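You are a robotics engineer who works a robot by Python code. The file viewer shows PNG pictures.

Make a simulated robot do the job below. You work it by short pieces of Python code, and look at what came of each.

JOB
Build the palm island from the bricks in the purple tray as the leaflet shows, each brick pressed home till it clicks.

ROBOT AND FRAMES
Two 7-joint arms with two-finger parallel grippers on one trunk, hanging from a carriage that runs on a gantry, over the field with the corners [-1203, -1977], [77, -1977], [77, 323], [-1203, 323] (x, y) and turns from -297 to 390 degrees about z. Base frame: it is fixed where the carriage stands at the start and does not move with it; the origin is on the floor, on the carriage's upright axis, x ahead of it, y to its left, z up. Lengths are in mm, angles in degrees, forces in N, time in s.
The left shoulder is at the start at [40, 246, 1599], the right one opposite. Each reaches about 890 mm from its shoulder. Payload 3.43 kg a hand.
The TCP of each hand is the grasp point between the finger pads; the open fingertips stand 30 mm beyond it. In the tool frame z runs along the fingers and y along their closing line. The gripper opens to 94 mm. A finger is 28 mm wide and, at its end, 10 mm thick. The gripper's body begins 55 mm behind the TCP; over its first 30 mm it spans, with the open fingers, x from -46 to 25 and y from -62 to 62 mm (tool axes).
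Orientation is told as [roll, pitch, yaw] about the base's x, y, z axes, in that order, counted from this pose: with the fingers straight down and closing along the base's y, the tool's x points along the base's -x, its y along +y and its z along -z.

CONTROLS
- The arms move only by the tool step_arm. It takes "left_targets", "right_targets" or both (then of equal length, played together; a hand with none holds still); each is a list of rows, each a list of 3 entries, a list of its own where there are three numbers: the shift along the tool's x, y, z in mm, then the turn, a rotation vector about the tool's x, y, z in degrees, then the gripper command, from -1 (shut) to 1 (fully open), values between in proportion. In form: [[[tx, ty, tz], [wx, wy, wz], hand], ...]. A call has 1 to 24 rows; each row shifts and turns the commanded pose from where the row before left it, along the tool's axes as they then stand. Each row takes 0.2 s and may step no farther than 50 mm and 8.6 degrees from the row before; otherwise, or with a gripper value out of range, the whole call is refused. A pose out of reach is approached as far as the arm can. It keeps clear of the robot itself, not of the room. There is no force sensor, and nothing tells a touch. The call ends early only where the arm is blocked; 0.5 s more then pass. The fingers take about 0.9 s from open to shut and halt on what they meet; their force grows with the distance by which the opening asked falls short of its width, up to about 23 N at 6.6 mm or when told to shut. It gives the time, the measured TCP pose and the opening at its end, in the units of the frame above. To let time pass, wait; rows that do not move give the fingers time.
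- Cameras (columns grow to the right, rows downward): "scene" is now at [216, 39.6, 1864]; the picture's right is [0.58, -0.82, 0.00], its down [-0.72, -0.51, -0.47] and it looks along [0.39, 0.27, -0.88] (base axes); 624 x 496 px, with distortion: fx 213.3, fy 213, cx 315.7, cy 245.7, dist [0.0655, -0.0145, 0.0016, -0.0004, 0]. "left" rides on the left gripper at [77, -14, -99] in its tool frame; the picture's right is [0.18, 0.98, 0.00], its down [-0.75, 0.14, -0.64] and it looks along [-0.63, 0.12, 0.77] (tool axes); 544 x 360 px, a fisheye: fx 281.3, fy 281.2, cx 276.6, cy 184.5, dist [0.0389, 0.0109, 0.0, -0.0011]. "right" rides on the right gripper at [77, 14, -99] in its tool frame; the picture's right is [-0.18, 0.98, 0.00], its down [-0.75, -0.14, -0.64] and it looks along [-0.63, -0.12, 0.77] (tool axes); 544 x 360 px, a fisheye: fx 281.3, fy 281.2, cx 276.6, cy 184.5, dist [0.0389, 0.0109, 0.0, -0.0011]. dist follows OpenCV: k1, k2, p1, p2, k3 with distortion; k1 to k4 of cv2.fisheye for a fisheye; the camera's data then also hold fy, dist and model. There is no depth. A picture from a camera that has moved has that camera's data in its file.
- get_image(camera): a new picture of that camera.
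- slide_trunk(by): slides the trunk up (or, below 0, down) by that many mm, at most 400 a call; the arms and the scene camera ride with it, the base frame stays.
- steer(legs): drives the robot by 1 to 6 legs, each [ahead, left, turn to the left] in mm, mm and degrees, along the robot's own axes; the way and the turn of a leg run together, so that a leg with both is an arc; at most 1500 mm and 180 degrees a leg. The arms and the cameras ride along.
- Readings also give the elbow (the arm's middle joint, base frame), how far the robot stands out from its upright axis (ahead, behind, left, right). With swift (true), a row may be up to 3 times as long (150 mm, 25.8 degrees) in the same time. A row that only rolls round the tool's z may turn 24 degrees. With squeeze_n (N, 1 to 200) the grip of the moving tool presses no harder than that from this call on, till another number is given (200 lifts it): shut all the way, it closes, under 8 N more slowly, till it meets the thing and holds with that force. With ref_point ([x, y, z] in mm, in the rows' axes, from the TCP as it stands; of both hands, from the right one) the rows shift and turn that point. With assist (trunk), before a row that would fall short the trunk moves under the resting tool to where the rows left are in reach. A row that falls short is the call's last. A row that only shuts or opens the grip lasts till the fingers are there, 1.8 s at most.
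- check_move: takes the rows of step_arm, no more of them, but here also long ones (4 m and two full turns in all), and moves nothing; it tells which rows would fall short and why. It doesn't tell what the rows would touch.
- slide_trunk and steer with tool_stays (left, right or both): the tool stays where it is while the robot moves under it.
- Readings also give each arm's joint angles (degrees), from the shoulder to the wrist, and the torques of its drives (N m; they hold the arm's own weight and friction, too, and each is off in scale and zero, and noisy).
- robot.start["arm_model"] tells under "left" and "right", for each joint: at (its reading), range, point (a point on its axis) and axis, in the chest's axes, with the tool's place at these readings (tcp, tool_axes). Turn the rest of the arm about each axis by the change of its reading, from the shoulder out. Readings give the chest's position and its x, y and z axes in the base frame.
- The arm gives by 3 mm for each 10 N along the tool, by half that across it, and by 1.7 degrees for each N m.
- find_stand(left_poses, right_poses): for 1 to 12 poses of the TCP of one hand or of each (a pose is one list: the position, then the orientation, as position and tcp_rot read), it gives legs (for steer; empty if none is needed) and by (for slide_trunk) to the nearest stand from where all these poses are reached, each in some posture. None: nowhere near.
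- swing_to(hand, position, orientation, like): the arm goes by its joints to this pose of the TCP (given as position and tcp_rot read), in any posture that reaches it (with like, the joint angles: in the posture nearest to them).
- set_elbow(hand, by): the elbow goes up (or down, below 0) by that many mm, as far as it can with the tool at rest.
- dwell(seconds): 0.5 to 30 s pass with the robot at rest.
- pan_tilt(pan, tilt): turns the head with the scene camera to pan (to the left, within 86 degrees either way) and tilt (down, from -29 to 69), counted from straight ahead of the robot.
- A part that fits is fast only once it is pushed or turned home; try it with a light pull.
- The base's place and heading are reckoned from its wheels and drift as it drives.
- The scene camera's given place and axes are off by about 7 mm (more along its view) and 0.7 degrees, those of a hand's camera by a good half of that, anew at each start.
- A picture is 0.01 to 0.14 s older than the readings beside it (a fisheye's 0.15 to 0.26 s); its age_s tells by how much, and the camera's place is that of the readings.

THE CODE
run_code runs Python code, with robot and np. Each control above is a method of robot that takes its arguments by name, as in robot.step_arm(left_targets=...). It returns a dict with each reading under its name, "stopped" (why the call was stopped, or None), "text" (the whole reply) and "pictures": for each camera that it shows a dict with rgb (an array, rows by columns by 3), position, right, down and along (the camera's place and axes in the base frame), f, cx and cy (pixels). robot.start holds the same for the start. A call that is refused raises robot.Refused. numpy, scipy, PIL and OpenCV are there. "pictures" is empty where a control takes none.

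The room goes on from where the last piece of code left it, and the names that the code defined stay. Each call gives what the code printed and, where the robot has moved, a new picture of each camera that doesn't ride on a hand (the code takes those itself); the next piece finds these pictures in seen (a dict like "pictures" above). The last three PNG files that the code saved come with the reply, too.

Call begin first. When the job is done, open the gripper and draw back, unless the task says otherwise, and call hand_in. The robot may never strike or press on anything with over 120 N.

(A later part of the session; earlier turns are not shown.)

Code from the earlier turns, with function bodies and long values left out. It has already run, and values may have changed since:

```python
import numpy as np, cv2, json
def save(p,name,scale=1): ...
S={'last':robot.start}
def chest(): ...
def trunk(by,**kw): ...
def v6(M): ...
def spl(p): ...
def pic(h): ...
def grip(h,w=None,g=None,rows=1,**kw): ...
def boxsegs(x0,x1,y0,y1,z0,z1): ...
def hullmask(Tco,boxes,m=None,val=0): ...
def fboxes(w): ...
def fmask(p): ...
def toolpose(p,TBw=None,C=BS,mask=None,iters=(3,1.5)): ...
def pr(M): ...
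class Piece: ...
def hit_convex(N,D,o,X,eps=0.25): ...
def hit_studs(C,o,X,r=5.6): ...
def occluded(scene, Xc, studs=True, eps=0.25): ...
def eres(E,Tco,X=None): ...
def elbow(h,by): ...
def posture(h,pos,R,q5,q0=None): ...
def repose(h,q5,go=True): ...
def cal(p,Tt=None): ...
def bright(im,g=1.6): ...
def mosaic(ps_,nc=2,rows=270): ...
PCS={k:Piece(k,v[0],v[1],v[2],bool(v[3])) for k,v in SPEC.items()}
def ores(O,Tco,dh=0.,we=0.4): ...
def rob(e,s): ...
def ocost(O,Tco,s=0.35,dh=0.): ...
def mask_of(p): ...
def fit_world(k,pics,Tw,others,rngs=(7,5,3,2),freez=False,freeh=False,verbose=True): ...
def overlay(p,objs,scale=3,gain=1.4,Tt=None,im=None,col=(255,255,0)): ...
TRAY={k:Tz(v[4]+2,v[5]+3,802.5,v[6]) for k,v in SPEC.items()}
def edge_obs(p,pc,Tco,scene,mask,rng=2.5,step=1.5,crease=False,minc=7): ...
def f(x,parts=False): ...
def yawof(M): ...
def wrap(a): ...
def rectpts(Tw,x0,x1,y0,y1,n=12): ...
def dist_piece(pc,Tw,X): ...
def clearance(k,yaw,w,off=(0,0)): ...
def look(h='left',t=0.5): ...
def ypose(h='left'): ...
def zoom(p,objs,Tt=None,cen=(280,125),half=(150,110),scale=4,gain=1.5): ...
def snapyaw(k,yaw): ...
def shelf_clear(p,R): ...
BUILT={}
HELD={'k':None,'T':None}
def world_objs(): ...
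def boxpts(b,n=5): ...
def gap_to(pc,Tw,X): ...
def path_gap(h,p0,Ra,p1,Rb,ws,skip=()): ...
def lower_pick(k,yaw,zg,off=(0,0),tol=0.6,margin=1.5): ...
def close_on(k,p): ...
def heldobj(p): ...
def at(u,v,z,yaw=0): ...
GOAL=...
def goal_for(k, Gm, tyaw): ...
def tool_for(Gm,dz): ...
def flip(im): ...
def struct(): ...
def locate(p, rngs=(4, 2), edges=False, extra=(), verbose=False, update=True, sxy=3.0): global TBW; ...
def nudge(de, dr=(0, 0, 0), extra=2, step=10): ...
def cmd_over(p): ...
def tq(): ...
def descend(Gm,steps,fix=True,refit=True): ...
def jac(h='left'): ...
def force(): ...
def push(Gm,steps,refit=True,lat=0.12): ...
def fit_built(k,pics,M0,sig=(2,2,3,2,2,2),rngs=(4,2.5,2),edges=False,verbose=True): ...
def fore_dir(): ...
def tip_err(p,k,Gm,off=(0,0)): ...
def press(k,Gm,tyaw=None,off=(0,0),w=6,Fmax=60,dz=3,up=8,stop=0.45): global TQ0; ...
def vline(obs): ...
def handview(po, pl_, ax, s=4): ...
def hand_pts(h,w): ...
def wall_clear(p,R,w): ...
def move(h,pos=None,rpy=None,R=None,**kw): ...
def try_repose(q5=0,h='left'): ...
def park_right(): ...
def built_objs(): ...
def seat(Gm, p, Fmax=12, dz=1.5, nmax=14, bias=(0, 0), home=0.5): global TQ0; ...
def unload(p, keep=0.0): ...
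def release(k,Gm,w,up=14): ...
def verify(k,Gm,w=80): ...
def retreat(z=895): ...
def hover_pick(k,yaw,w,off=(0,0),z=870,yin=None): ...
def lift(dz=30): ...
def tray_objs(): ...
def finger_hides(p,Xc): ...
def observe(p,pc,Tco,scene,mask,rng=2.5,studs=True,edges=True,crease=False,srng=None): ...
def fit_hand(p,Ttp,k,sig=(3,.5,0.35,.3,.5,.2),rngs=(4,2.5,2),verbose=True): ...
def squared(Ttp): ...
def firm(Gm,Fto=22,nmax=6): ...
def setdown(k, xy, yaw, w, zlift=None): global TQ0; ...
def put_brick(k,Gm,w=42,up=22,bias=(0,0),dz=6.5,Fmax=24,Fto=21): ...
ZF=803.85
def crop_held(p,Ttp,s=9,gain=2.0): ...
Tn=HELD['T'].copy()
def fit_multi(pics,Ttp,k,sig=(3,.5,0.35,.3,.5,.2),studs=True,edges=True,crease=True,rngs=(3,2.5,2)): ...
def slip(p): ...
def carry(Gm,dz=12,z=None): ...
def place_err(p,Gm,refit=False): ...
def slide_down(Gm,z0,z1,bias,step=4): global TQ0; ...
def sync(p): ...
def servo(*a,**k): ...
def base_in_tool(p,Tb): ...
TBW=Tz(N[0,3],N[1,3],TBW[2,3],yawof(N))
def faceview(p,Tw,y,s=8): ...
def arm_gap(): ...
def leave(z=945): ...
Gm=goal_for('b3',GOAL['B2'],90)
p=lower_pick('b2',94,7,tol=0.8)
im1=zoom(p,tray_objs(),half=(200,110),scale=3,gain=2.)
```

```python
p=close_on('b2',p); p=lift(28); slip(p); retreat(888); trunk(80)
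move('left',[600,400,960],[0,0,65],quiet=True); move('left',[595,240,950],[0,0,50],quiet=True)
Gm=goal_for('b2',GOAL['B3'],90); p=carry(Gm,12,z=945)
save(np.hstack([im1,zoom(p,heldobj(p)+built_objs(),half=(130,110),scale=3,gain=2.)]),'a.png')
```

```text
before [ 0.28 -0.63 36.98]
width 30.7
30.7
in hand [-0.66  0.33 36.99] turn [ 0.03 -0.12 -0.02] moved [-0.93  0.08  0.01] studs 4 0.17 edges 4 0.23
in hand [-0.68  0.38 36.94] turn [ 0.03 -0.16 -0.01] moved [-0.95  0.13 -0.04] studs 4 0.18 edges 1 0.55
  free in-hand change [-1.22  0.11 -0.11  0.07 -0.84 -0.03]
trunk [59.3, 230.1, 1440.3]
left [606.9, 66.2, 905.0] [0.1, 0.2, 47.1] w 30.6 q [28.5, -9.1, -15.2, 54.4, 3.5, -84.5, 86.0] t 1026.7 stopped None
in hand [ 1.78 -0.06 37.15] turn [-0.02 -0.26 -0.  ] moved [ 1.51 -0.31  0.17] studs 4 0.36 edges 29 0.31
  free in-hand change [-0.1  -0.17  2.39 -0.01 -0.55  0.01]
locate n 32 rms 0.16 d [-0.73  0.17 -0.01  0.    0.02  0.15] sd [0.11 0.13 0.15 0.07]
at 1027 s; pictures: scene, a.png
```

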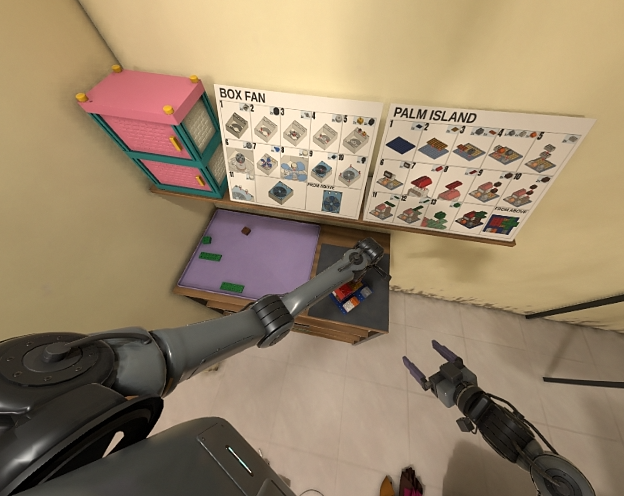

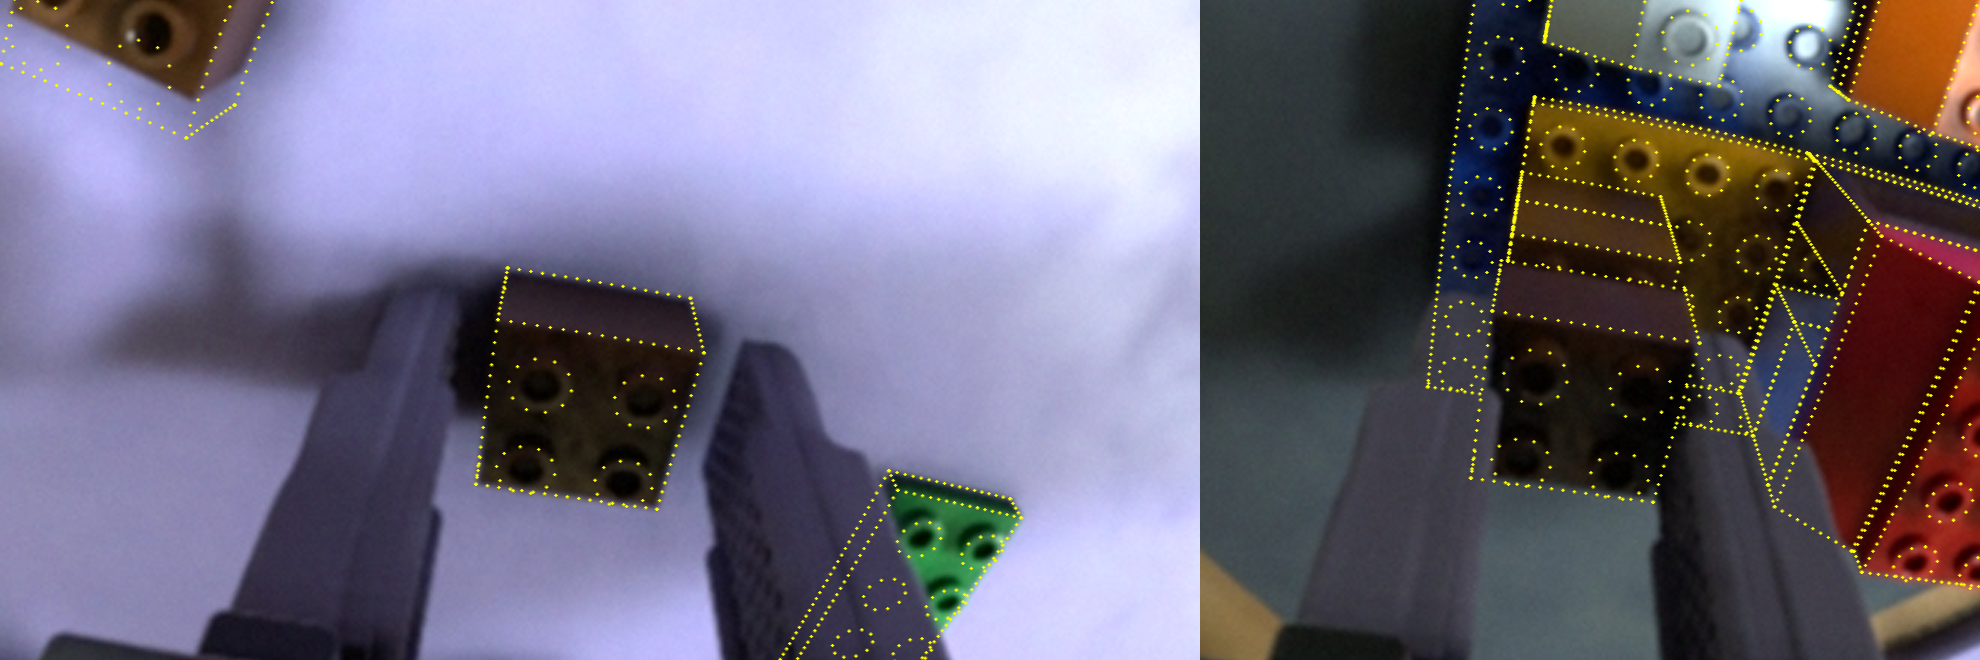

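```python
HP=[p]; move('left',[600,66,945],quiet=True); HP.append(look()); move('left',[580,330,940],[0,0,50],quiet=True); HP.append(look()); move('left',[580,330,940],[0,0,90],quiet=True); HP.append(look())
T1=HELD['T0'].copy(); T1[:3,3]=[-0.68,0.25,41]
print(fit_multi(HP,T1,'b2',sig=(.3,.3,3,.3,.5,.2))[1], fit_multi(HP,T1,'b2',sig=(3,.3,3,.3,2,.2))[1])
save(np.vstack([np.hstack([crop_held(q,T1,6,2.5) for q in HP[i:i+2]]) for i in(0,2)]),'a.png')
```

```text
[ 0.07  0.01 -0.34  0.03 -0.24  0.04] [ 0.07 -0.02 -0.66  0.01 -0.82  0.03]
at 1033 s; pictures: scene, a.png
```

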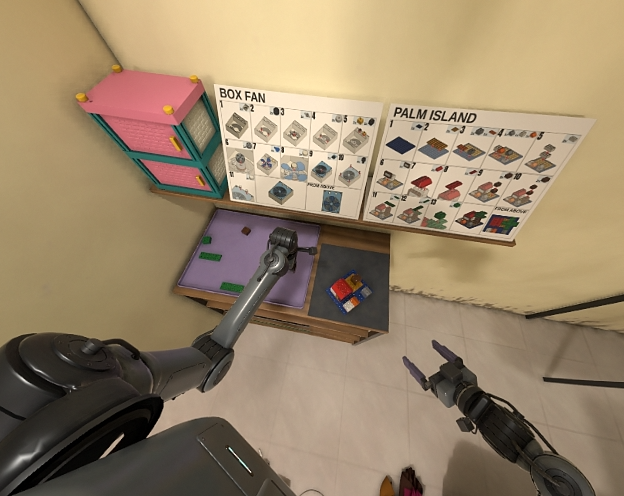

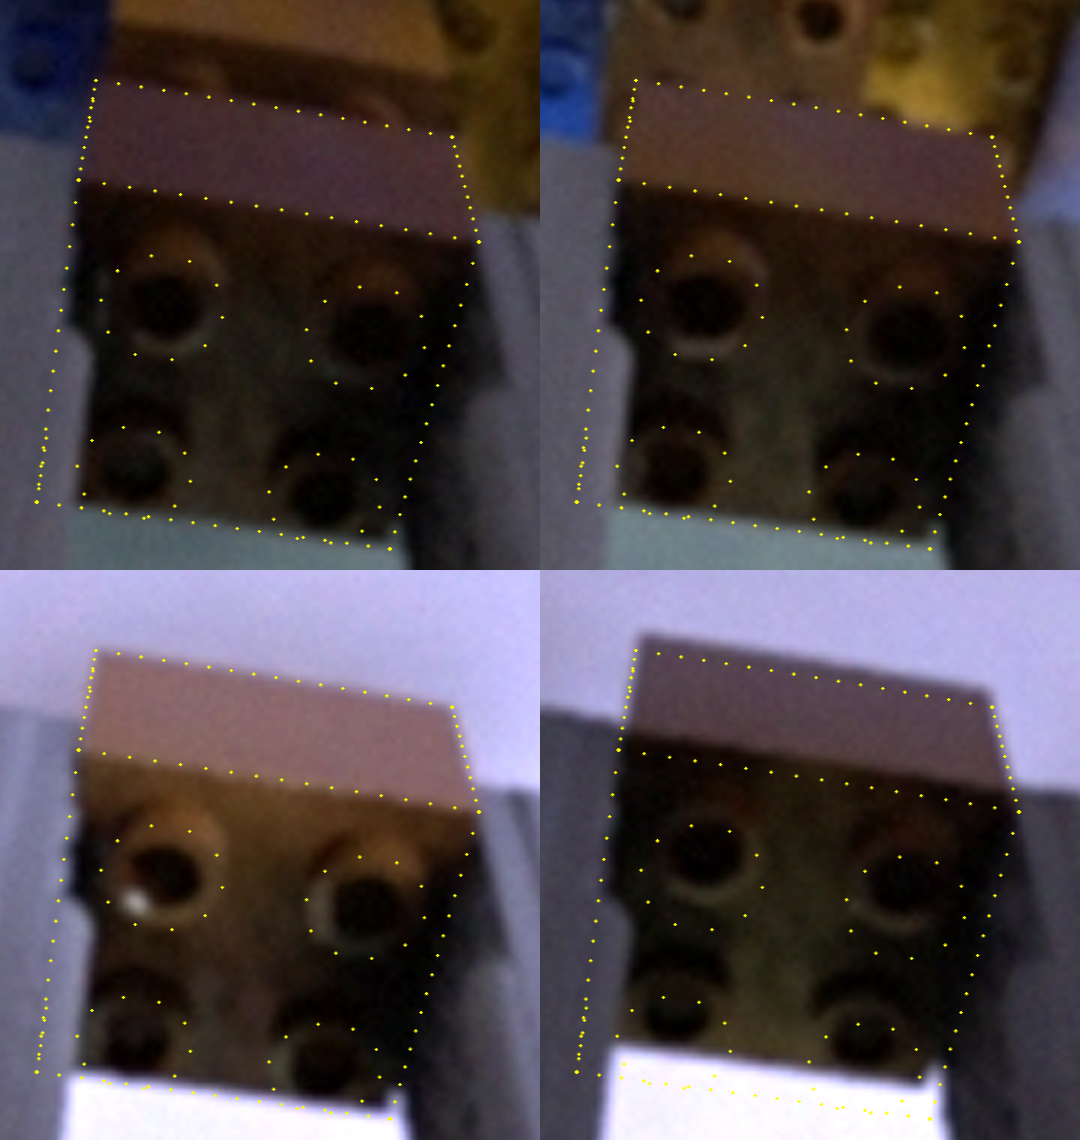

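```python
import inspect
p=look()
T1=HELD['T0'].copy(); T1[:3,3]=[-0.68,.25,45]
res=fit_multi([p],T1,'b2',sig=(.3,.3,3,.3,.5,.2))
print(np.round(res[0],2), res[1:] if len(res)>1 else None)
print({k:(v if k not in('p',) else None) for k,v in HELD.items() if k in('k','T','T0')}, HELD.keys())
```

```text
[[ 0.   -1.    0.   -0.67]
 [-1.   -0.    0.    0.27]
 [-0.   -0.   -1.   44.54]
 [ 0.    0.    0.    1.  ]] (array([ 0.01,  0.02, -0.46,  0.  , -0.08,  0.02]), [{'E': {'X': array([[ 12.2, -15.7,  19.2],
       [ 10.7, -15.7,  19.2],
       [  9.2, -15.7,  19.2],
       [  7.7, -15.7,  19.2],
       [  6.2, -15.7,  19.2],
       [  4.7, -15.7,  19.2],
       [  3.2, -15.7,  19.2],
       [  1.7, -15.7,  19.2],
       [  0.2, -15.7,  19.2],
       [ -1.3, -15.7,  19.2],
       [ -2.8, -15.7,  19.2],
       [ -4.3, -15.7,  19.2],
       [ -5.8, -15.7,  19.2],
       [ -7.3, -15.7,  19.2],
       [ -8.8, -15.7,  19.2],
       [-10.3, -15.7,  19.2]]), 'n': array([[ 0.14, -0.99],
       [ 0.14, -0.99],
       [ 0.15, -0.99],
       [ 0.15, -0.99],
       [ 0.15, -0.99],
       [ 0.15, -0.99],
       [ 0.15, -0.99],
       [ 0.15, -0.99],
       [ 0.15, -0.99],
       [ 0.16, -0.99],
       [ 0.16, -0.99],
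       [ 0.16, -0.99],
       [ 0.16, -0.99],
       [ 0.16, -0.99],
       [ 0.16, -0.99],
       [ 0.16, -0.99]]), 'u': array([[255.64, 117.28],
       [258.82, 117.68],
       [261.99, 118.15],
       [265.16, 118.58],
       [268.28, 119.26],
       [271.44, 119.74],
       [274.6 , 120.08],
       [277.74, 120.57],
       [280.86, 121.17],
       [284.01, 121.48],
       [287.11, 122.07],
       [290.19, 122.75],
       [293.29, 123.23],
       [296.43, 123.42],
       [299.48, 124.06],
       [302.51, 124.75]]), 'w': array([0.5, 0.5, 0.5, 0.5, 0.5, 0.5, 0.5, 0.5, 0.5, 0.5, 0.5, 0.5, 0.5, 0.5, 0.5, 0.5]), 'i': array([7, 7, 7, 7, 7, 7, 7, 7, 7, 7, 7, 7, 7, 7, 7, 7])}, 'c': array([[-8. , -8. , 23.6],
       [-8. ,  8. , 23.6],
       [ 8. , -8. , 23.6],
       [ 8. ,  8. , 23.6]]), 'u': array([[295.12, 141.68],
       [288.23, 168.91],
       [262.25, 136.83],
       [257.  , 164.21]]), 'w': array([[1.],
       [1.],
       [1.],
       [1.]])}])
{'k': 'b2', 'T': array([[-0.  , -1.  ,  0.  ,  1.78],
       [-1.  ,  0.  , -0.  , -0.06],
       [ 0.  , -0.  , -1.  , 37.15],
       [ 0.  ,  0.  ,  0.  ,  1.  ]]), 'T0': array([[ 0.  , -1.  ,  0.  ,  0.28],
       [-1.  , -0.  , -0.  ,  0.25],
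       [ 0.  ,  0.  , -1.  , 36.98],
       [ 0.  ,  0.  ,  0.  ,  1.  ]])} dict_keys(['k', 'T', 'T0', 'from', 'Th'])
at 1033 s; pictures: scene
```

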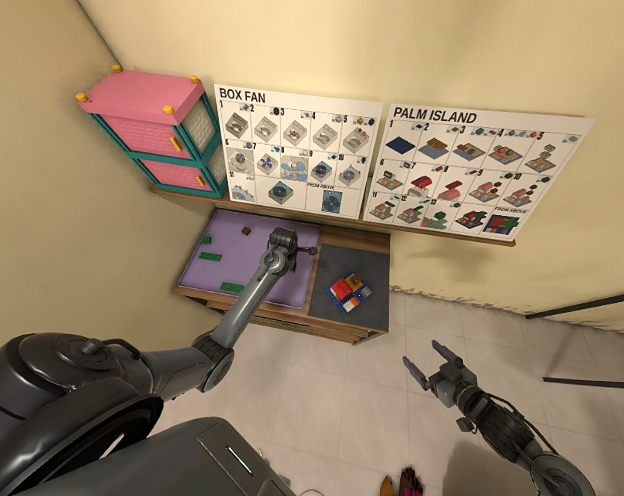

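```python
HELD['T']=res[0]
print(ZF, LAST['left_position'] if 'LAST' in globals() and 'left_position' in LAST else None)
r=move('left',[580,330,ZF+44.5+12],[0,0,90],step=8)
p=look()
res=fit_multi([p],HELD['T'],'b2',sig=(.3,.3,3,.3,.5,.2))
print(np.round(res[0],2))
save(p,'a',2)
```

```text
803.85 None
left [579.1, 329.9, 860.4] [0.1, 0.4, 90.0] w 30.6 q [1.1, -0.8, 7.9, 86.1, 11.7, -87.0, 95.1] t 1035.5 stopped None
[[ 0.   -1.    0.   -0.66]
 [-1.   -0.   -0.    0.27]
 [ 0.   -0.   -1.   44.54]
 [ 0.    0.    0.    1.  ]]
Traceback (most recent call last):
  File "code108", line 8, in <module>
    save(p,'a',2)
    ~~~~^^^^^^^^^
  File "code1", line 9, in save
    im.save(name)
    ~~~~~~~^^^^^^
ValueError: unknown file extension:
at 1036 s; pictures: scene
```

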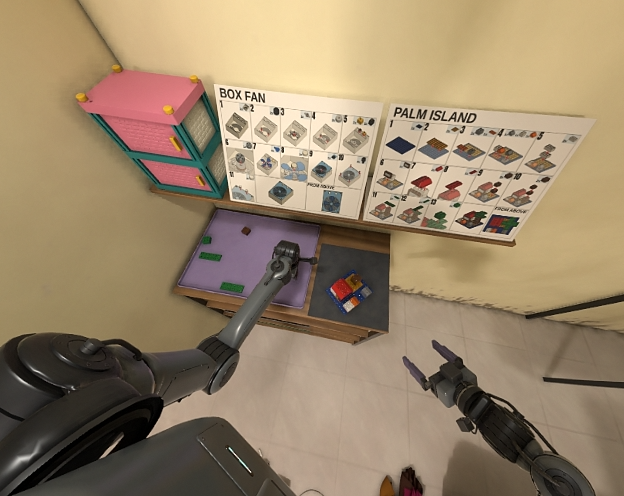

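```python
HELD['T']=res[0]
out=setdown('b2',(580,330),90,44)
print(np.round(TRAY['b2'],2) if not isinstance(TRAY['b2'],dict) else TRAY['b2'])
p=look()
save(p,'a.png',2)
```

```text
set down at height -1.1936738728912815
b2   [579.17 330.01 803.85  -0.45] dh 0.00 views 1 studs 4 0.08 edges 25 0.15
[[  1.     0.01   0.   579.17]
 [ -0.01   1.     0.   330.01]
 [  0.     0.     1.   803.85]
 [  0.     0.     0.     1.  ]]
at 1041 s; pictures: scene, a.png
```

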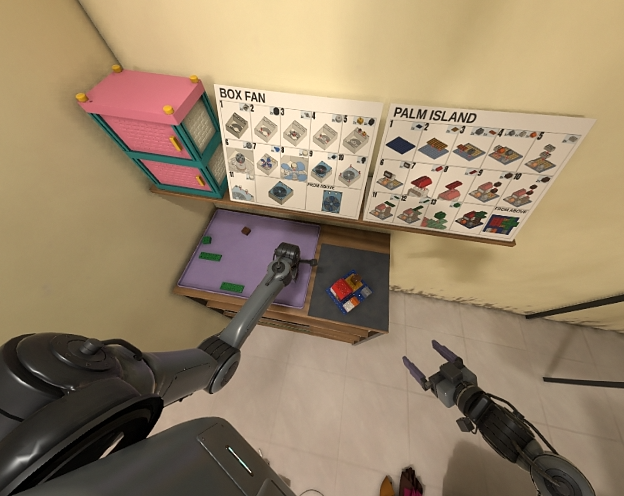

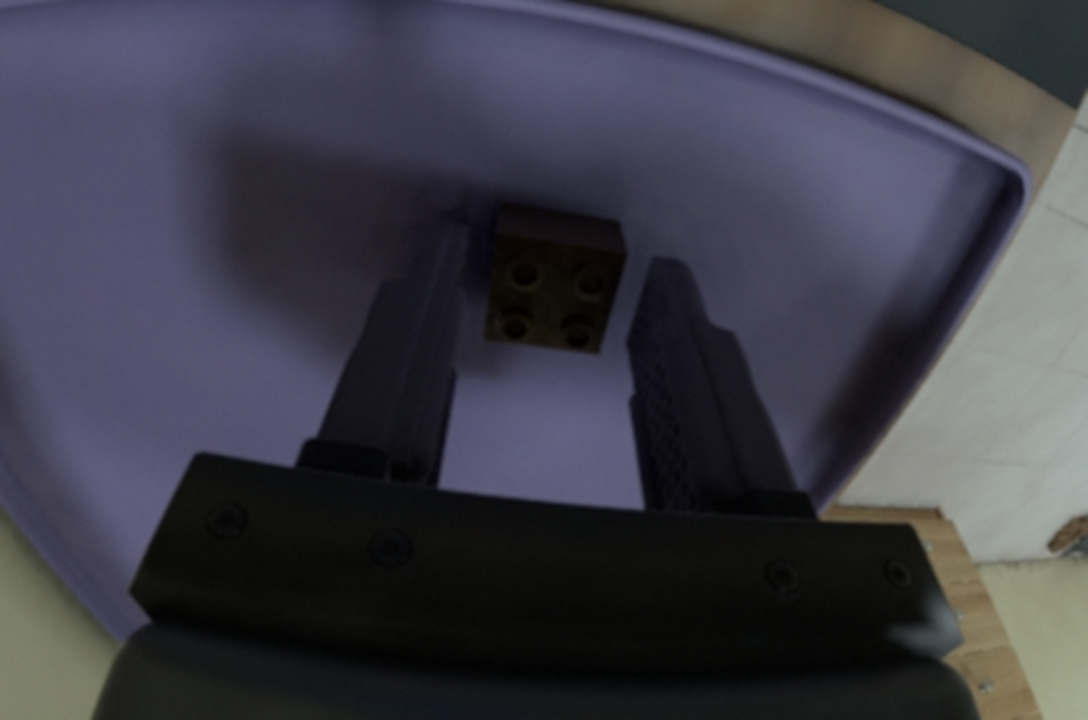

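```python
for k in ['B1','B2','B3','B4','gpA','gpB','gb']: print(k,np.round(GOAL[k][:3,3],1))
p=lower_pick('b2',89.55,3.5)
p=close_on('b2',p)
lift(30)
p=look()
print(slip(p))
print(np.round(HELD['T'],2))
save(p,'a.png',2)
```

```text
B1 [48.  16.  11.8]
B2 [48. 16. 31.]
B3 [48.  16.  50.2]
B4 [48.  16.  69.4]
gpA [48.  16.  88.6]
gpB [48. 16. 95.]
gb [ 48.   16.  101.4]
b2   [579.65 329.86 803.85  -0.07] dh 0.00 views 1 studs 4 0.15 edges 22 0.12
  err [ 0.28 -0.77 -1.47] 0.4 tilt [0.1  0.22]
  err [ 0.1   0.27 -0.9 ] -0.11 tilt [0.1  0.19]
  err [ 0.17  0.42 -0.03] -0.13 tilt [0.12 0.18]
before [-0.52 -0.24 33.53]
width 31.3
31.3
in hand [-0.85  0.21 33.47] turn [-0.01 -0.13  0.04] moved [-0.33 -0.04 -0.06] studs 4 0.18 edges 6 0.42
in hand [-0.99  0.19 33.45] turn [-0.01 -0.2   0.04] moved [-0.47 -0.06 -0.08] studs 4 0.28 edges 0 0.00
  free in-hand change [-0.58 -0.09 -0.34 -0.02 -0.82  0.05]
[-0.58 -0.09 -0.34 -0.02 -0.82  0.05]
[[ 0.   -1.    0.   -0.99]
 [-1.   -0.   -0.    0.19]
 [ 0.   -0.   -1.   33.45]
 [ 0.    0.    0.    1.  ]]
at 1049 s; pictures: scene, a.png
```

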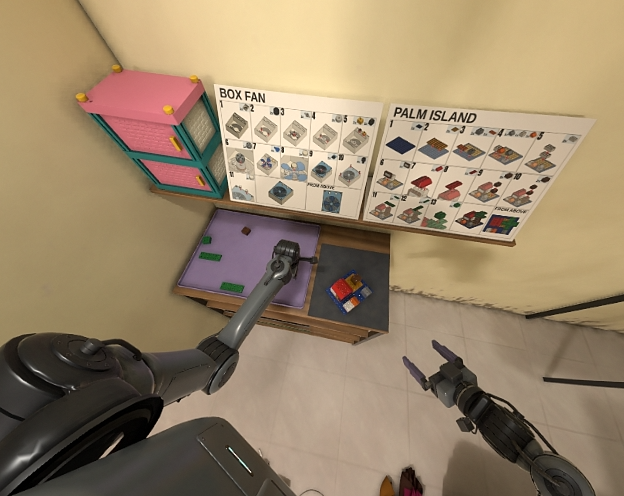

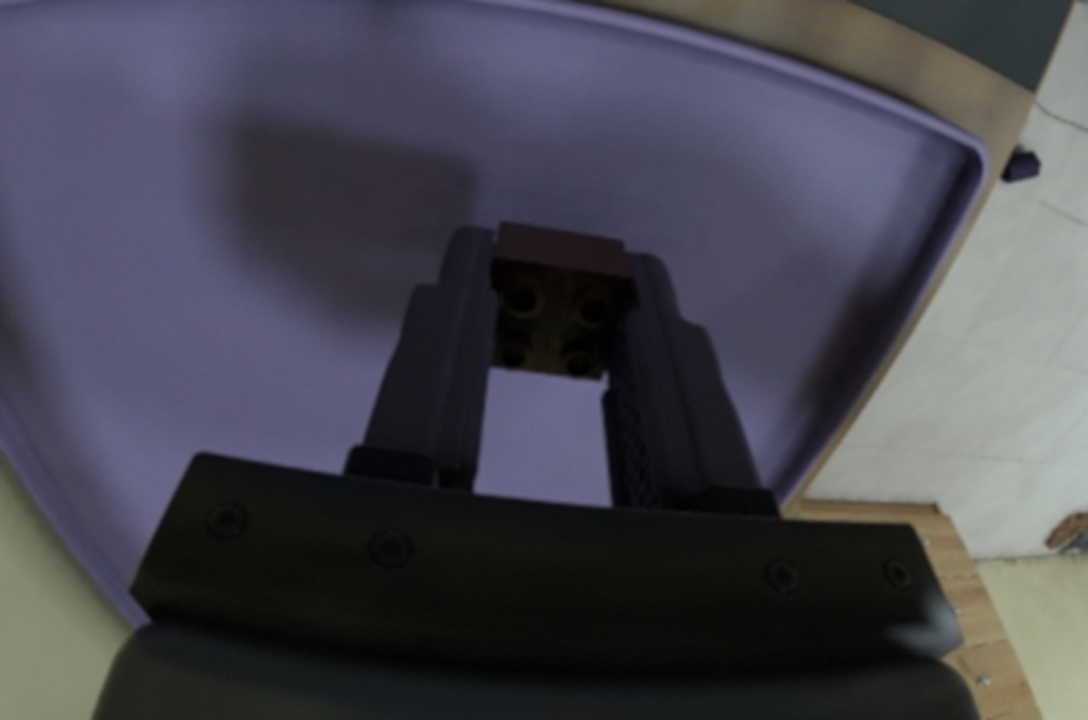

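```python
Gm=goal_for('b2',GOAL['B3'],90)
print(np.round(Gm,2))
r=move('left',[579.5,330,867],[0,0,47],step=15,astep=4)
p=look(); print(slip(p))
r=move('left',[590,260,950],[0,0,47],step=20,astep=4)
p=look(); print(slip(p))
```

```text
[[ 1.   0.   0.  48. ]
 [ 0.   1.   0.  16. ]
 [ 0.   0.   1.  50.2]
 [ 0.   0.   0.   1. ]]
left [579.5, 330.2, 867.1] [0.1, -0.1, 47.4] w 31.3 q [0.6, 0.4, 9.8, 87.4, -6.3, -88.1, 68.6] t 1051.7 stopped None
  free in-hand change [-1.2   0.09  0.43 -0.04 -0.96  0.04]
[-1.2   0.09  0.43 -0.04 -0.96  0.04]
left [591.5, 260.3, 952.3] [0.5, 0.3, 47.0] w 31.3 q [6.8, -0.6, 1.7, 93.8, -3.3, -101.0, 73.3] t 1053.7 stopped None
  free in-hand change [-1.58  0.08  0.41  0.03 -1.83  0.02]
[-1.58  0.08  0.41  0.03 -1.83  0.02]
at 1054 s; pictures: scene
```

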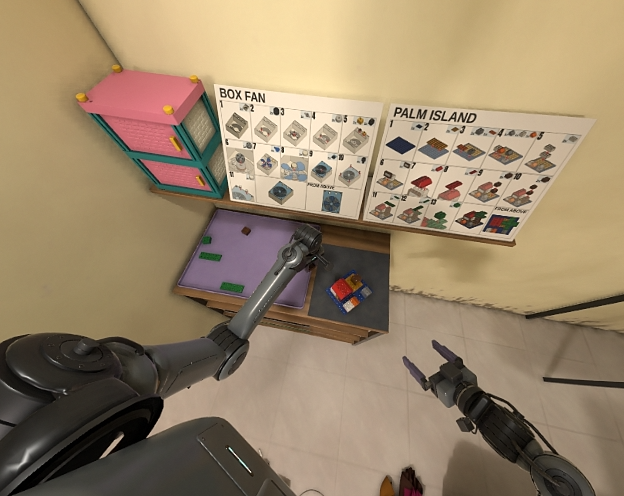

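```python
im=crop_held(p,HELD['T'],s=9,gain=3.0)
print(type(im))
try: im.save('a.png')
except Exception as e:
    from PIL import Image
    Image.fromarray(im).save('a.png')
res=fit_multi([p],HELD['T'],'b2',sig=(1,.3,1,.3,.5,.2))
print(np.round(res[0],2),np.round(res[1],2))
```

```text
<class 'numpy.ndarray'>
[[ 0.   -1.    0.01 -1.32]
 [-1.   -0.    0.    0.27]
 [-0.   -0.01 -1.   33.5 ]
 [ 0.    0.    0.    1.  ]] [-0.33  0.07  0.05  0.04 -0.22  0.01]
at 1054 s; pictures: a.png
```

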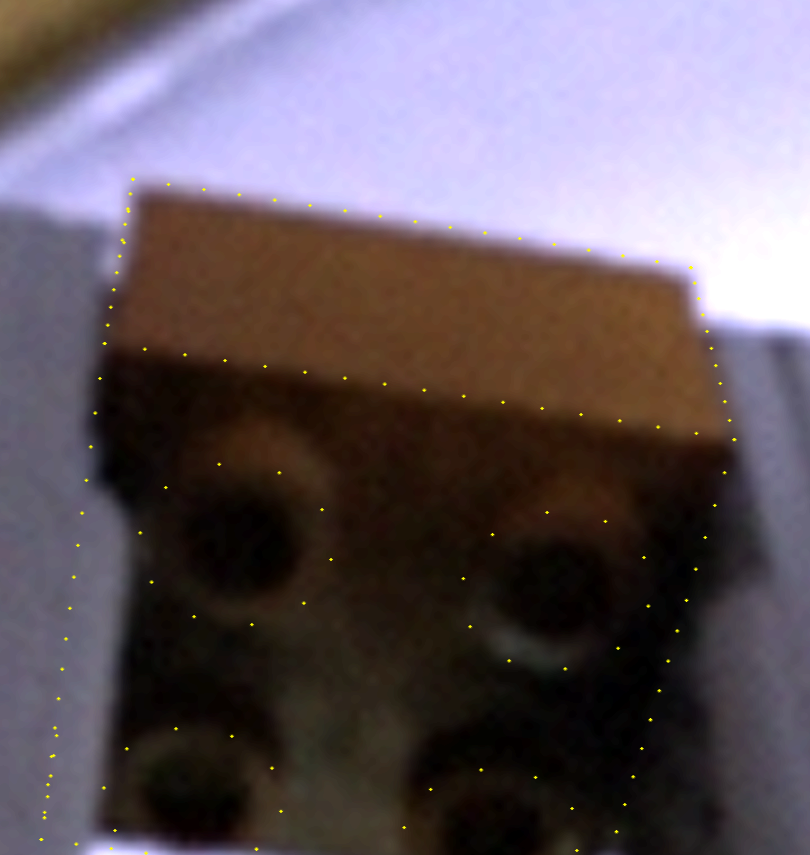

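```python
HELD['T'][:3,3]=[-1.15,0.23,33.48]
out=carry(Gm,12,z=950)
p=look(); print(slip(p))
im=zoom(p,built_objs()+[heldobj(p)] if False else built_objs(),gain=1.6)
from PIL import Image
Image.fromarray(im).save('a.png') if isinstance(im,np.ndarray) else im.save('a.png')
```

```text
left [605.7, 66.1, 898.2] [-0.1, 0.1, 47.0] w 31.3 q [28.2, -9.1, -15.3, 53.9, 4.0, -83.3, 85.4] t 1056.6 stopped None
in hand [-0.91  0.15 33.56] turn [-0.01 -0.22 -0.  ] moved [-0.39 -0.1   0.03] studs 4 0.30 edges 18 0.08
  free in-hand change [-0.79 -0.    0.59 -0.02 -0.36  0.03]
locate n 30 rms 0.16 d [-0.6  -0.2   0.06 -0.01  0.01 -0.08] sd [0.11 0.13 0.15 0.07]
  free in-hand change [-0.56 -0.1  -0.24 -0.02 -0.72  0.01]
[-0.56 -0.1  -0.24 -0.02 -0.72  0.01]
at 1058 s; pictures: scene, a.png
```

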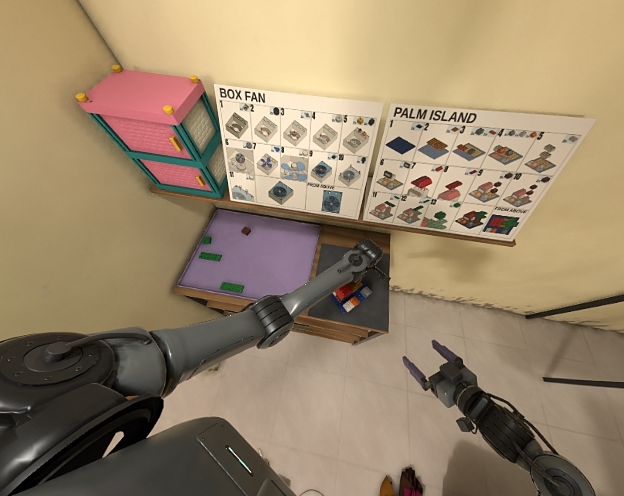

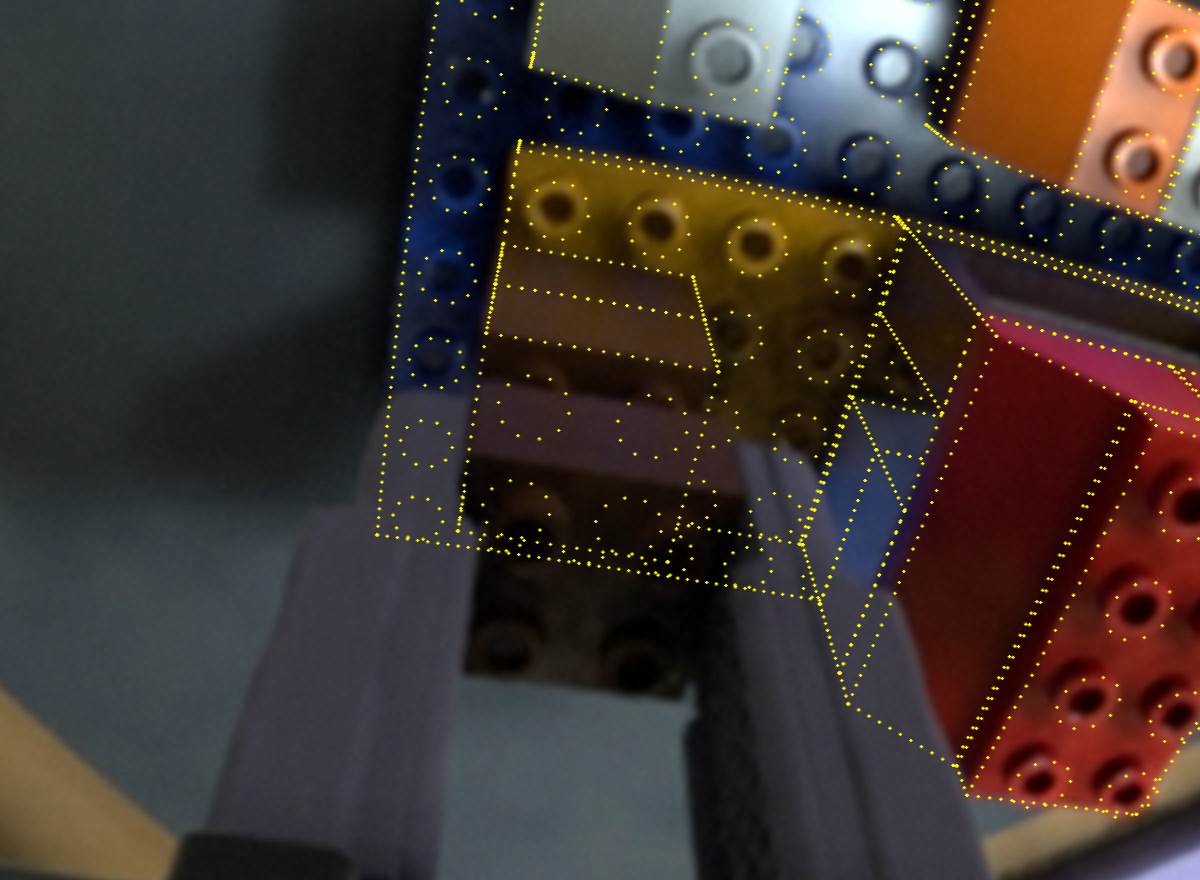

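```python
def sv(im,name='a.png'):
    (Image.fromarray(im) if isinstance(im,np.ndarray) else im).save(name)
out=put_brick('b2',Gm,w=42,up=24,Fmax=22,Fto=19)
```

```text
servo 0 e [-0.43  1.47 11.74] r [ 0.1 -0.1  0.3] n 32 rms 0.20
  servo 2 e [0.27 0.12 7.14] r [ 0.06 -0.07 -0.22] n 30 rms 0.12
  resync [1.09 0.72 1.15]
  e [0.26 0.13 6.08] r [ 0.09 -0.09 -0.2 ] over -0.7 held [-0.91  0.15 33.56] F [-0.04  0.29 -0.1 ]
  e [ 0.16 -0.25  4.61] r [ 0.07 -0.05 -0.21] over -0.7 held [-0.91  0.15 33.56] F [-0.02  0.1  -0.04]
  e [ 0.23 -0.16  3.85] r [ 0.09 -0.09 -0.17] over -1.4 held [-0.91  0.15 33.56] F [ 0.17  0.01 -0.66]
  e [ 0.31 -0.16  3.27] r [ 0.09 -0.01 -0.15] over -2.4 held [-0.91  0.15 33.56] F [ 1.5   0.12 -3.73]
  e [ 0.34 -0.15  2.98] r [-0.   -0.01 -0.16] over -4.6 held [-0.91  0.15 33.56] F [ 2.69  1.21 -9.11]
  e [ 0.26 -0.19  0.28] r [ 0.11 -0.11 -0.15] over -4.4 held [-0.91  0.15 33.56] F [ 1.2   0.19 -8.26]
  firm e [ 0.29 -0.2   0.16] over -8.2 held [-0.91  0.15 33.56] F [  2.2    0.1  -15.49]
  firm e [ 0.32 -0.18  0.17] over -10.9 held [-0.91  0.15 33.56] F [  4.13   1.22 -22.37]
  rest force [-0.12  0.12  2.21]
b2 offset [ 0.   -0.    0.65  0.75  0.1  -0.  ] sd [0.05 0.05 0.71 0.93 0.42 0.05] studs 4 0.25
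  free fit [ 0.37  0.    0.48  0.62 -0.78 -0.99]
at 1075 s; pictures: scene
```

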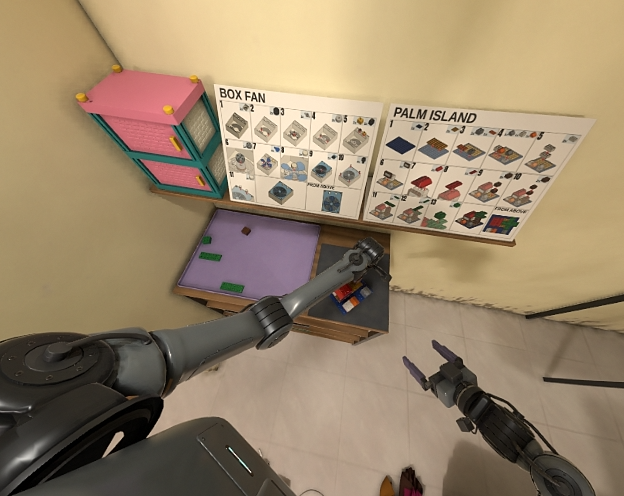

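```python
BUILT['b2']=Gm.copy()
TRAY.pop('b2',None)
print({k:np.round(v[:3,3],1) for k,v in TRAY.items()}, list(BUILT))
r=move('left',[600,66,945],[0,0,47],step=25)
r=move('left',[595,260,945],[0,0,60],step=40)
r=move('left',[600,450,870],[0,0,75],step=40)
print(r['chest_position'] if 'chest_position' in r else [k for k in r.keys()])
```

```text
{'gp1': array([606.8, 728.6, 803.8]), 'gp2': array([486.5, 579.4, 803.8]), 'b1': array([765. , 619. , 803.8]), 'gb': array([682.1, 775.2, 803.8])} ['y2', 'y1', 'gry', 'op', 'gs', 'w2', 'os', 'wA', 'wB', 'win', 'rs2', 'rs1', 'rp', 'b4', 'b3', 'b2']
left [599.8, 65.5, 944.0] [-0.2, 0.0, 47.0] w 41.9 q [25.9, -8.5, -17.1, 64.9, 5.8, -91.9, 84.8] t 1075.3 stopped None
left [592.9, 261.2, 944.4] [-0.1, 0.0, 60.2] w 41.9 q [6.8, 0.0, 0.9, 92.6, -1.1, -99.4, 85.0] t 1076.8 stopped None
left [596.9, 453.0, 868.2] [0.0, 0.2, 75.1] w 41.9 q [1.1, 0.4, 27.3, 86.9, -0.3, -88.1, 72.6] t 1078.5 stopped None
Traceback (most recent call last):
  File "code115", line 8, in <module>
    print(r['chest_position'] if 'chest_position' in r else [k for k in r.keys()])
                                 ^^^^^^^^^^^^^^^^^^^^^
TypeError: argument of type 'bool' is not iterable
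at 1079 s; pictures: scene
```

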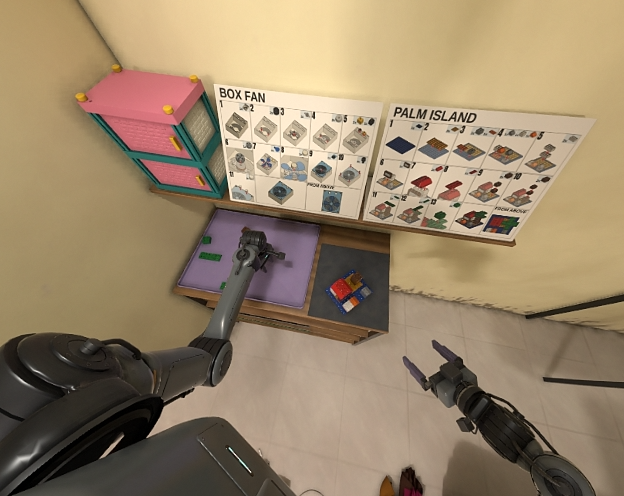

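```python
import dis
dis.dis(trunk)
print(chest())
print(S['last'].keys())
```

```text
2           RESUME                   0

  3           LOAD_GLOBAL              1 (chest + NULL)
              CALL                     0
              LOAD_CONST               1 (0)
              BINARY_SUBSCR
              LOAD_CONST               2 (2)
              BINARY_SUBSCR
              STORE_FAST               2 (c0)

  4           LOAD_GLOBAL              2 (robot)
              LOAD_ATTR                4 (slide_trunk)
              PUSH_NULL
              LOAD_CONST               9 (())
              LOAD_CONST               3 ('by')
              LOAD_GLOBAL              7 (float + NULL)
              LOAD_FAST                0 (by)
              CALL                     1
              BUILD_MAP                1
              LOAD_FAST                1 (kw)
              DICT_MERGE               1
              CALL_FUNCTION_EX         1
              STORE_FAST_LOAD_FAST    51 (r, r)
              LOAD_GLOBAL              8 (S)
              LOAD_CONST               4 ('last')
              STORE_SUBSCR

  5           LOAD_FAST                3 (r)
              LOAD_CONST               5 ('stopped')
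              BINARY_SUBSCR
              TO_BOOL
              POP_JUMP_IF_FALSE       15 (to L1)
              LOAD_GLOBAL             11 (print + NULL)
              LOAD_CONST               6 ('STOPPED')
              LOAD_FAST                3 (r)
              LOAD_CONST               5 ('stopped')
              BINARY_SUBSCR
              CALL                     2
              POP_TOP

  6   L1:     LOAD_GLOBAL             12 (CMD)
              GET_ITER
      L2:     FOR_ITER                21 (to L3)
              STORE_FAST               4 (h)
              LOAD_GLOBAL             15 (meas + NULL)
              LOAD_FAST                4 (h)
              CALL                     1
              LOAD_GLOBAL             12 (CMD)
              LOAD_FAST                4 (h)
              STORE_SUBSCR
              JUMP_BACKWARD           23 (to L2)
      L3:     END_FOR
              POP_TOP

  7           LOAD_GLOBAL             11 (print + NULL)
              LOAD_CONST               7 ('trunk')
              LOAD_FAST                3 (r)
              LOAD_CONST               8 ('chest position')
              BINARY_SUBSCR
              CALL                     2
              POP_TOP
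              RETURN_CONST             0 (None)
(array([  59.8,  229.7, 1440.2]), array([[ 0.91,  0.42, -0.  ],
       [-0.42,  0.91,  0.  ],
       [ 0.  ,  0.  ,  1.  ]]))
dict_keys(['stopped', 'text', 'time', 'left_position', 'left_tcp_rot', 'left_gripper_width', 'left_joint angles', 'left_joint torques', 'left_elbow', 'right_position', 'right_tcp_rot', 'right_gripper_width', 'right_joint angles', 'right_joint torques', 'right_elbow', "left joints allow a turn about the tool's z of", 'trunk travel left (down, up)', 'robot x, y, heading', 'stands out', 'chest position', 'chest axes', 'head pan, tilt', 'pictures'])
at 1079 s; pictures: none, as the robot has not moved
```

```python
print(S['last']['right_position'])
move('left',[600,500,888],[0,0,75],step=40)
trunk(-85,tool_stays='left')
print(S['last']['left_position'],S['last']['right_position'])
print(np.round(TRAY['b1'],2))
p=hover_pick('b1',75,46)
sv(zoom(p,tray_objs(),gain=2.0))
```

```text
[347.0, -129.2, 1000.4]
left [596.7, 500.9, 888.9] [-0.1, 0.2, 75.1] w 41.9 q [1.5, 0.7, 34.7, 89.8, -2.4, -91.4, 67.4] t 1079.4 stopped None
trunk [60.6, 228.9, 1358.2]
[596.3, 502.3, 889.6] [346.5, -129.1, 915.5]
[[  0.97   0.26   0.   765.  ]
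 [ -0.26   0.97   0.   619.  ]
 [  0.     0.     1.   803.85]
 [  0.     0.     0.     1.  ]]
left [765.1, 618.1, 867.1] [0.0, 0.2, 75.1] w 46.1 q [30.6, 24.9, 35.7, 47.6, -0.2, -86.3, 57.4] t 1085.2 stopped None
b1   [764.9  620.82 803.85 -17.09] dh 0.00 views 1 studs 1 0.16 edges 57 0.28
at 1086 s; pictures: scene, a.png
```

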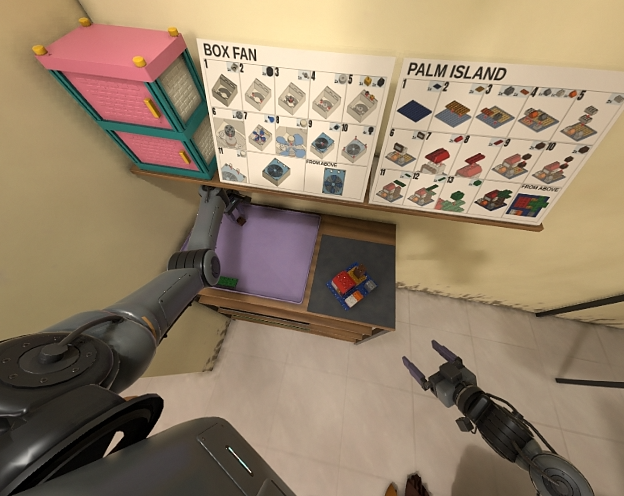

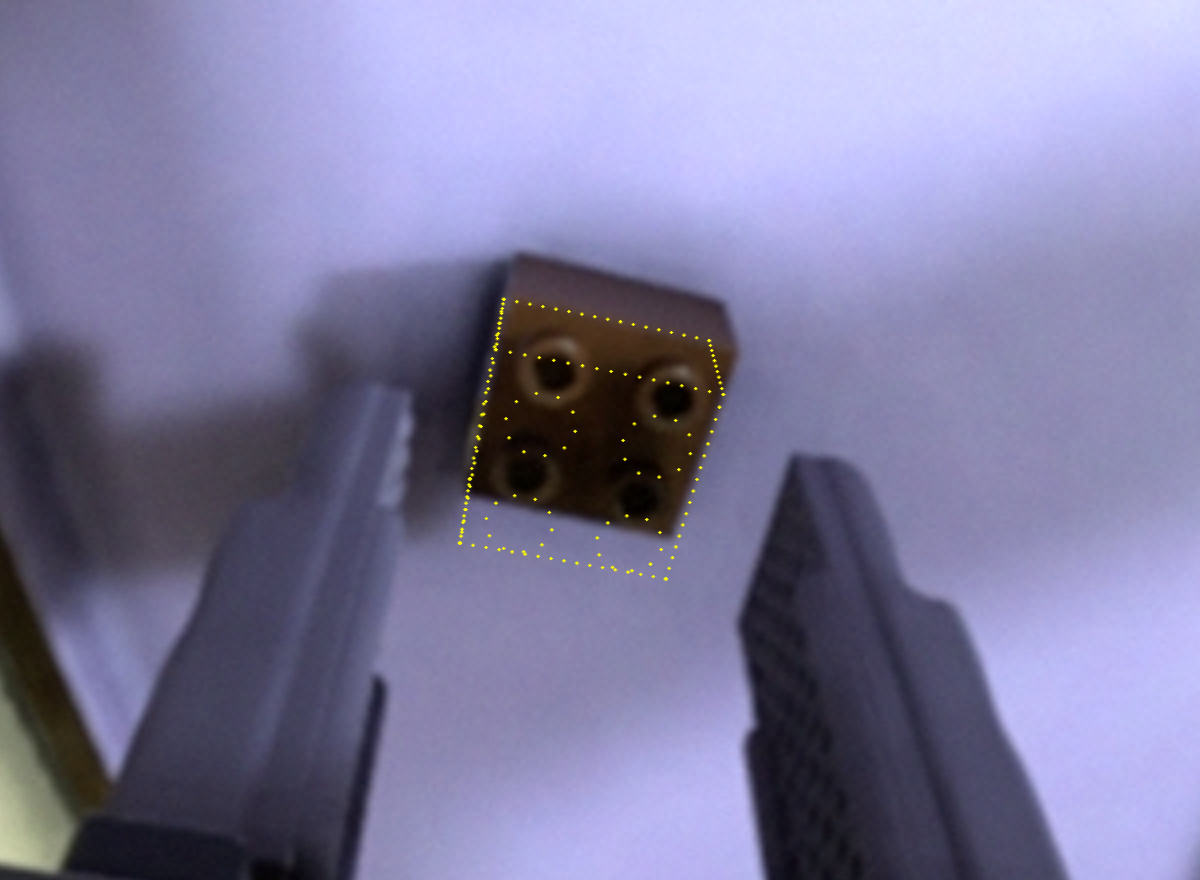

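```python
T=TRAY['b1'].copy(); T[:2,3]=[762.6,613.0]
out=fit_world('b1',[p],T,[],rngs=(7,5,3,2))
print(type(out), len(out) if isinstance(out,tuple) else '')
Tn=out[0] if isinstance(out,tuple) else out
print(np.round(Tn,2))
TRAY['b1']=Tn
sv(zoom(p,tray_objs(),gain=2.0))
```

```text
Traceback (most recent call last):
  File "code119", line 3, in <module>
    out=fit_world('b1',[p],T,[],rngs=(7,5,3,2))
  File "code37", line 45, in fit_world
    sc=[(pc,Tco)]+[(PCS[j],Tc@Tj) for j,Tj in others.items() if j!=k and np.linalg.norm(Tj[:2,3]-Tw[:2,3])<110]
                                              ^^^^^^^^^^^^
AttributeError: 'list' object has no attribute 'items'
at 1086 s; pictures: none, as the robot has not moved
```

```python
out=fit_world('b1',[p],T,TRAY,rngs=(7,5,3,2))
Tn=out[0] if isinstance(out,tuple) else out
print(np.round(Tn,2))
TRAY['b1']=Tn
sv(zoom(p,tray_objs(),gain=2.0))
```

```text
Traceback (most recent call last):
  File "code37", line 49, in fit_world
    s=least_squares(f,np.zeros(5)); Tw=Tx(s.x); dh=s.x[4]*freeh
  File "code37", line 48, in <lambda>
    f=lambda x:np.concatenate([ocost(O,Tc@Tx(x),max(.4,rng/3.5),x[4]*freeh) for O,Tc in obs]+[x*0.02])
                                          ~~^^^
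  File "code37", line 47, in Tx
    def Tx(x): return Tw@Tz(x[0],x[1],x[2]*freez,x[3])
                         ~~^^^^^^^^^^^^^^^^^^^^^^^^^^^
  File "code23", line 6, in Tz
    def Tz(x,y,z,yaw): return T([x,y,z],Rot.from_euler('z',yaw,degrees=True).as_matrix())
                              ~^^^^^^^^^^^^^^^^^^^^^^^^^^^^^^^^^^^^^^^^^^^^^^^^^^^^^^^^^^
TypeError: 'numpy.ndarray' object is not callable
at 1086 s; pictures: none, as the robot has not moved
```

```python
Tg=T.copy()
def T(p=(0,0,0),R=None):
    M=np.eye(4); M[:3,3]=p
    if R is not None: M[:3,:3]=R
    return M
import types
def names(c):
    s=set(i.argval for i in dis.get_instructions(c) if i.opname=='LOAD_GLOBAL')
    for q_ in c.co_consts:
        if isinstance(q_,types.CodeType): s|=names(q_)
    return s
used={}
for n_,f_ in list(globals().items()):
    if isinstance(f_,types.FunctionType) and f_.__globals__ is globals():
        for u_ in names(f_.__code__): used.setdefault(u_,[]).append(n_)
for u_ in ['T','res','r','p','out','im','k','n','v','T1','Gm','Tn','sv','dis','e']: print(u_,used.get(u_))
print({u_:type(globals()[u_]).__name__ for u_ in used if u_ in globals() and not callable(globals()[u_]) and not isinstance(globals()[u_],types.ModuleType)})
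out=fit_world('b1',[p],Tg,TRAY,rngs=(7,5,3,2))
Tn=out[0] if isinstance(out,tuple) else out
print(np.round(Tn,2))
TRAY['b1']=Tn
sv(zoom(p,tray_objs(),gain=2.0))
```

```text
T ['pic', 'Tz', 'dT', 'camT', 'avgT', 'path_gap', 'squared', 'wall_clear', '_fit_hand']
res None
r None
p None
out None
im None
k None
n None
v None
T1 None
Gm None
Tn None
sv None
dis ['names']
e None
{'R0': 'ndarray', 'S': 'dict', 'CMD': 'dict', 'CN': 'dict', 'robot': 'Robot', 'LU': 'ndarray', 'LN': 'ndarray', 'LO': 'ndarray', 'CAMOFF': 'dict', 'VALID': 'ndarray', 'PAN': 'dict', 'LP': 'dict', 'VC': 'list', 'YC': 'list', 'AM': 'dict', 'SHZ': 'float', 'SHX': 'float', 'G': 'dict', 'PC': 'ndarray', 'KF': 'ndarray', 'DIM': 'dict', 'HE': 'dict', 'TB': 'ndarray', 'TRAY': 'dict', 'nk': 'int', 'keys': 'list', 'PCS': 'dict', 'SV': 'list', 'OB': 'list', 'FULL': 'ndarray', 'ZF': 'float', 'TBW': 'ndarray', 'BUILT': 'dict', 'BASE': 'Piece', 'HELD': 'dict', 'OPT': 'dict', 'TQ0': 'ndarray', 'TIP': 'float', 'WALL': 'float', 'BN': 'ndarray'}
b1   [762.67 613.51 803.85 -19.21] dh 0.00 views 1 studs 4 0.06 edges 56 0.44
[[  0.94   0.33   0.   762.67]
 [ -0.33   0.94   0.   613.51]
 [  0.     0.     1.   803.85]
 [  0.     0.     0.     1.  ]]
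at 1086 s; pictures: a.png
```

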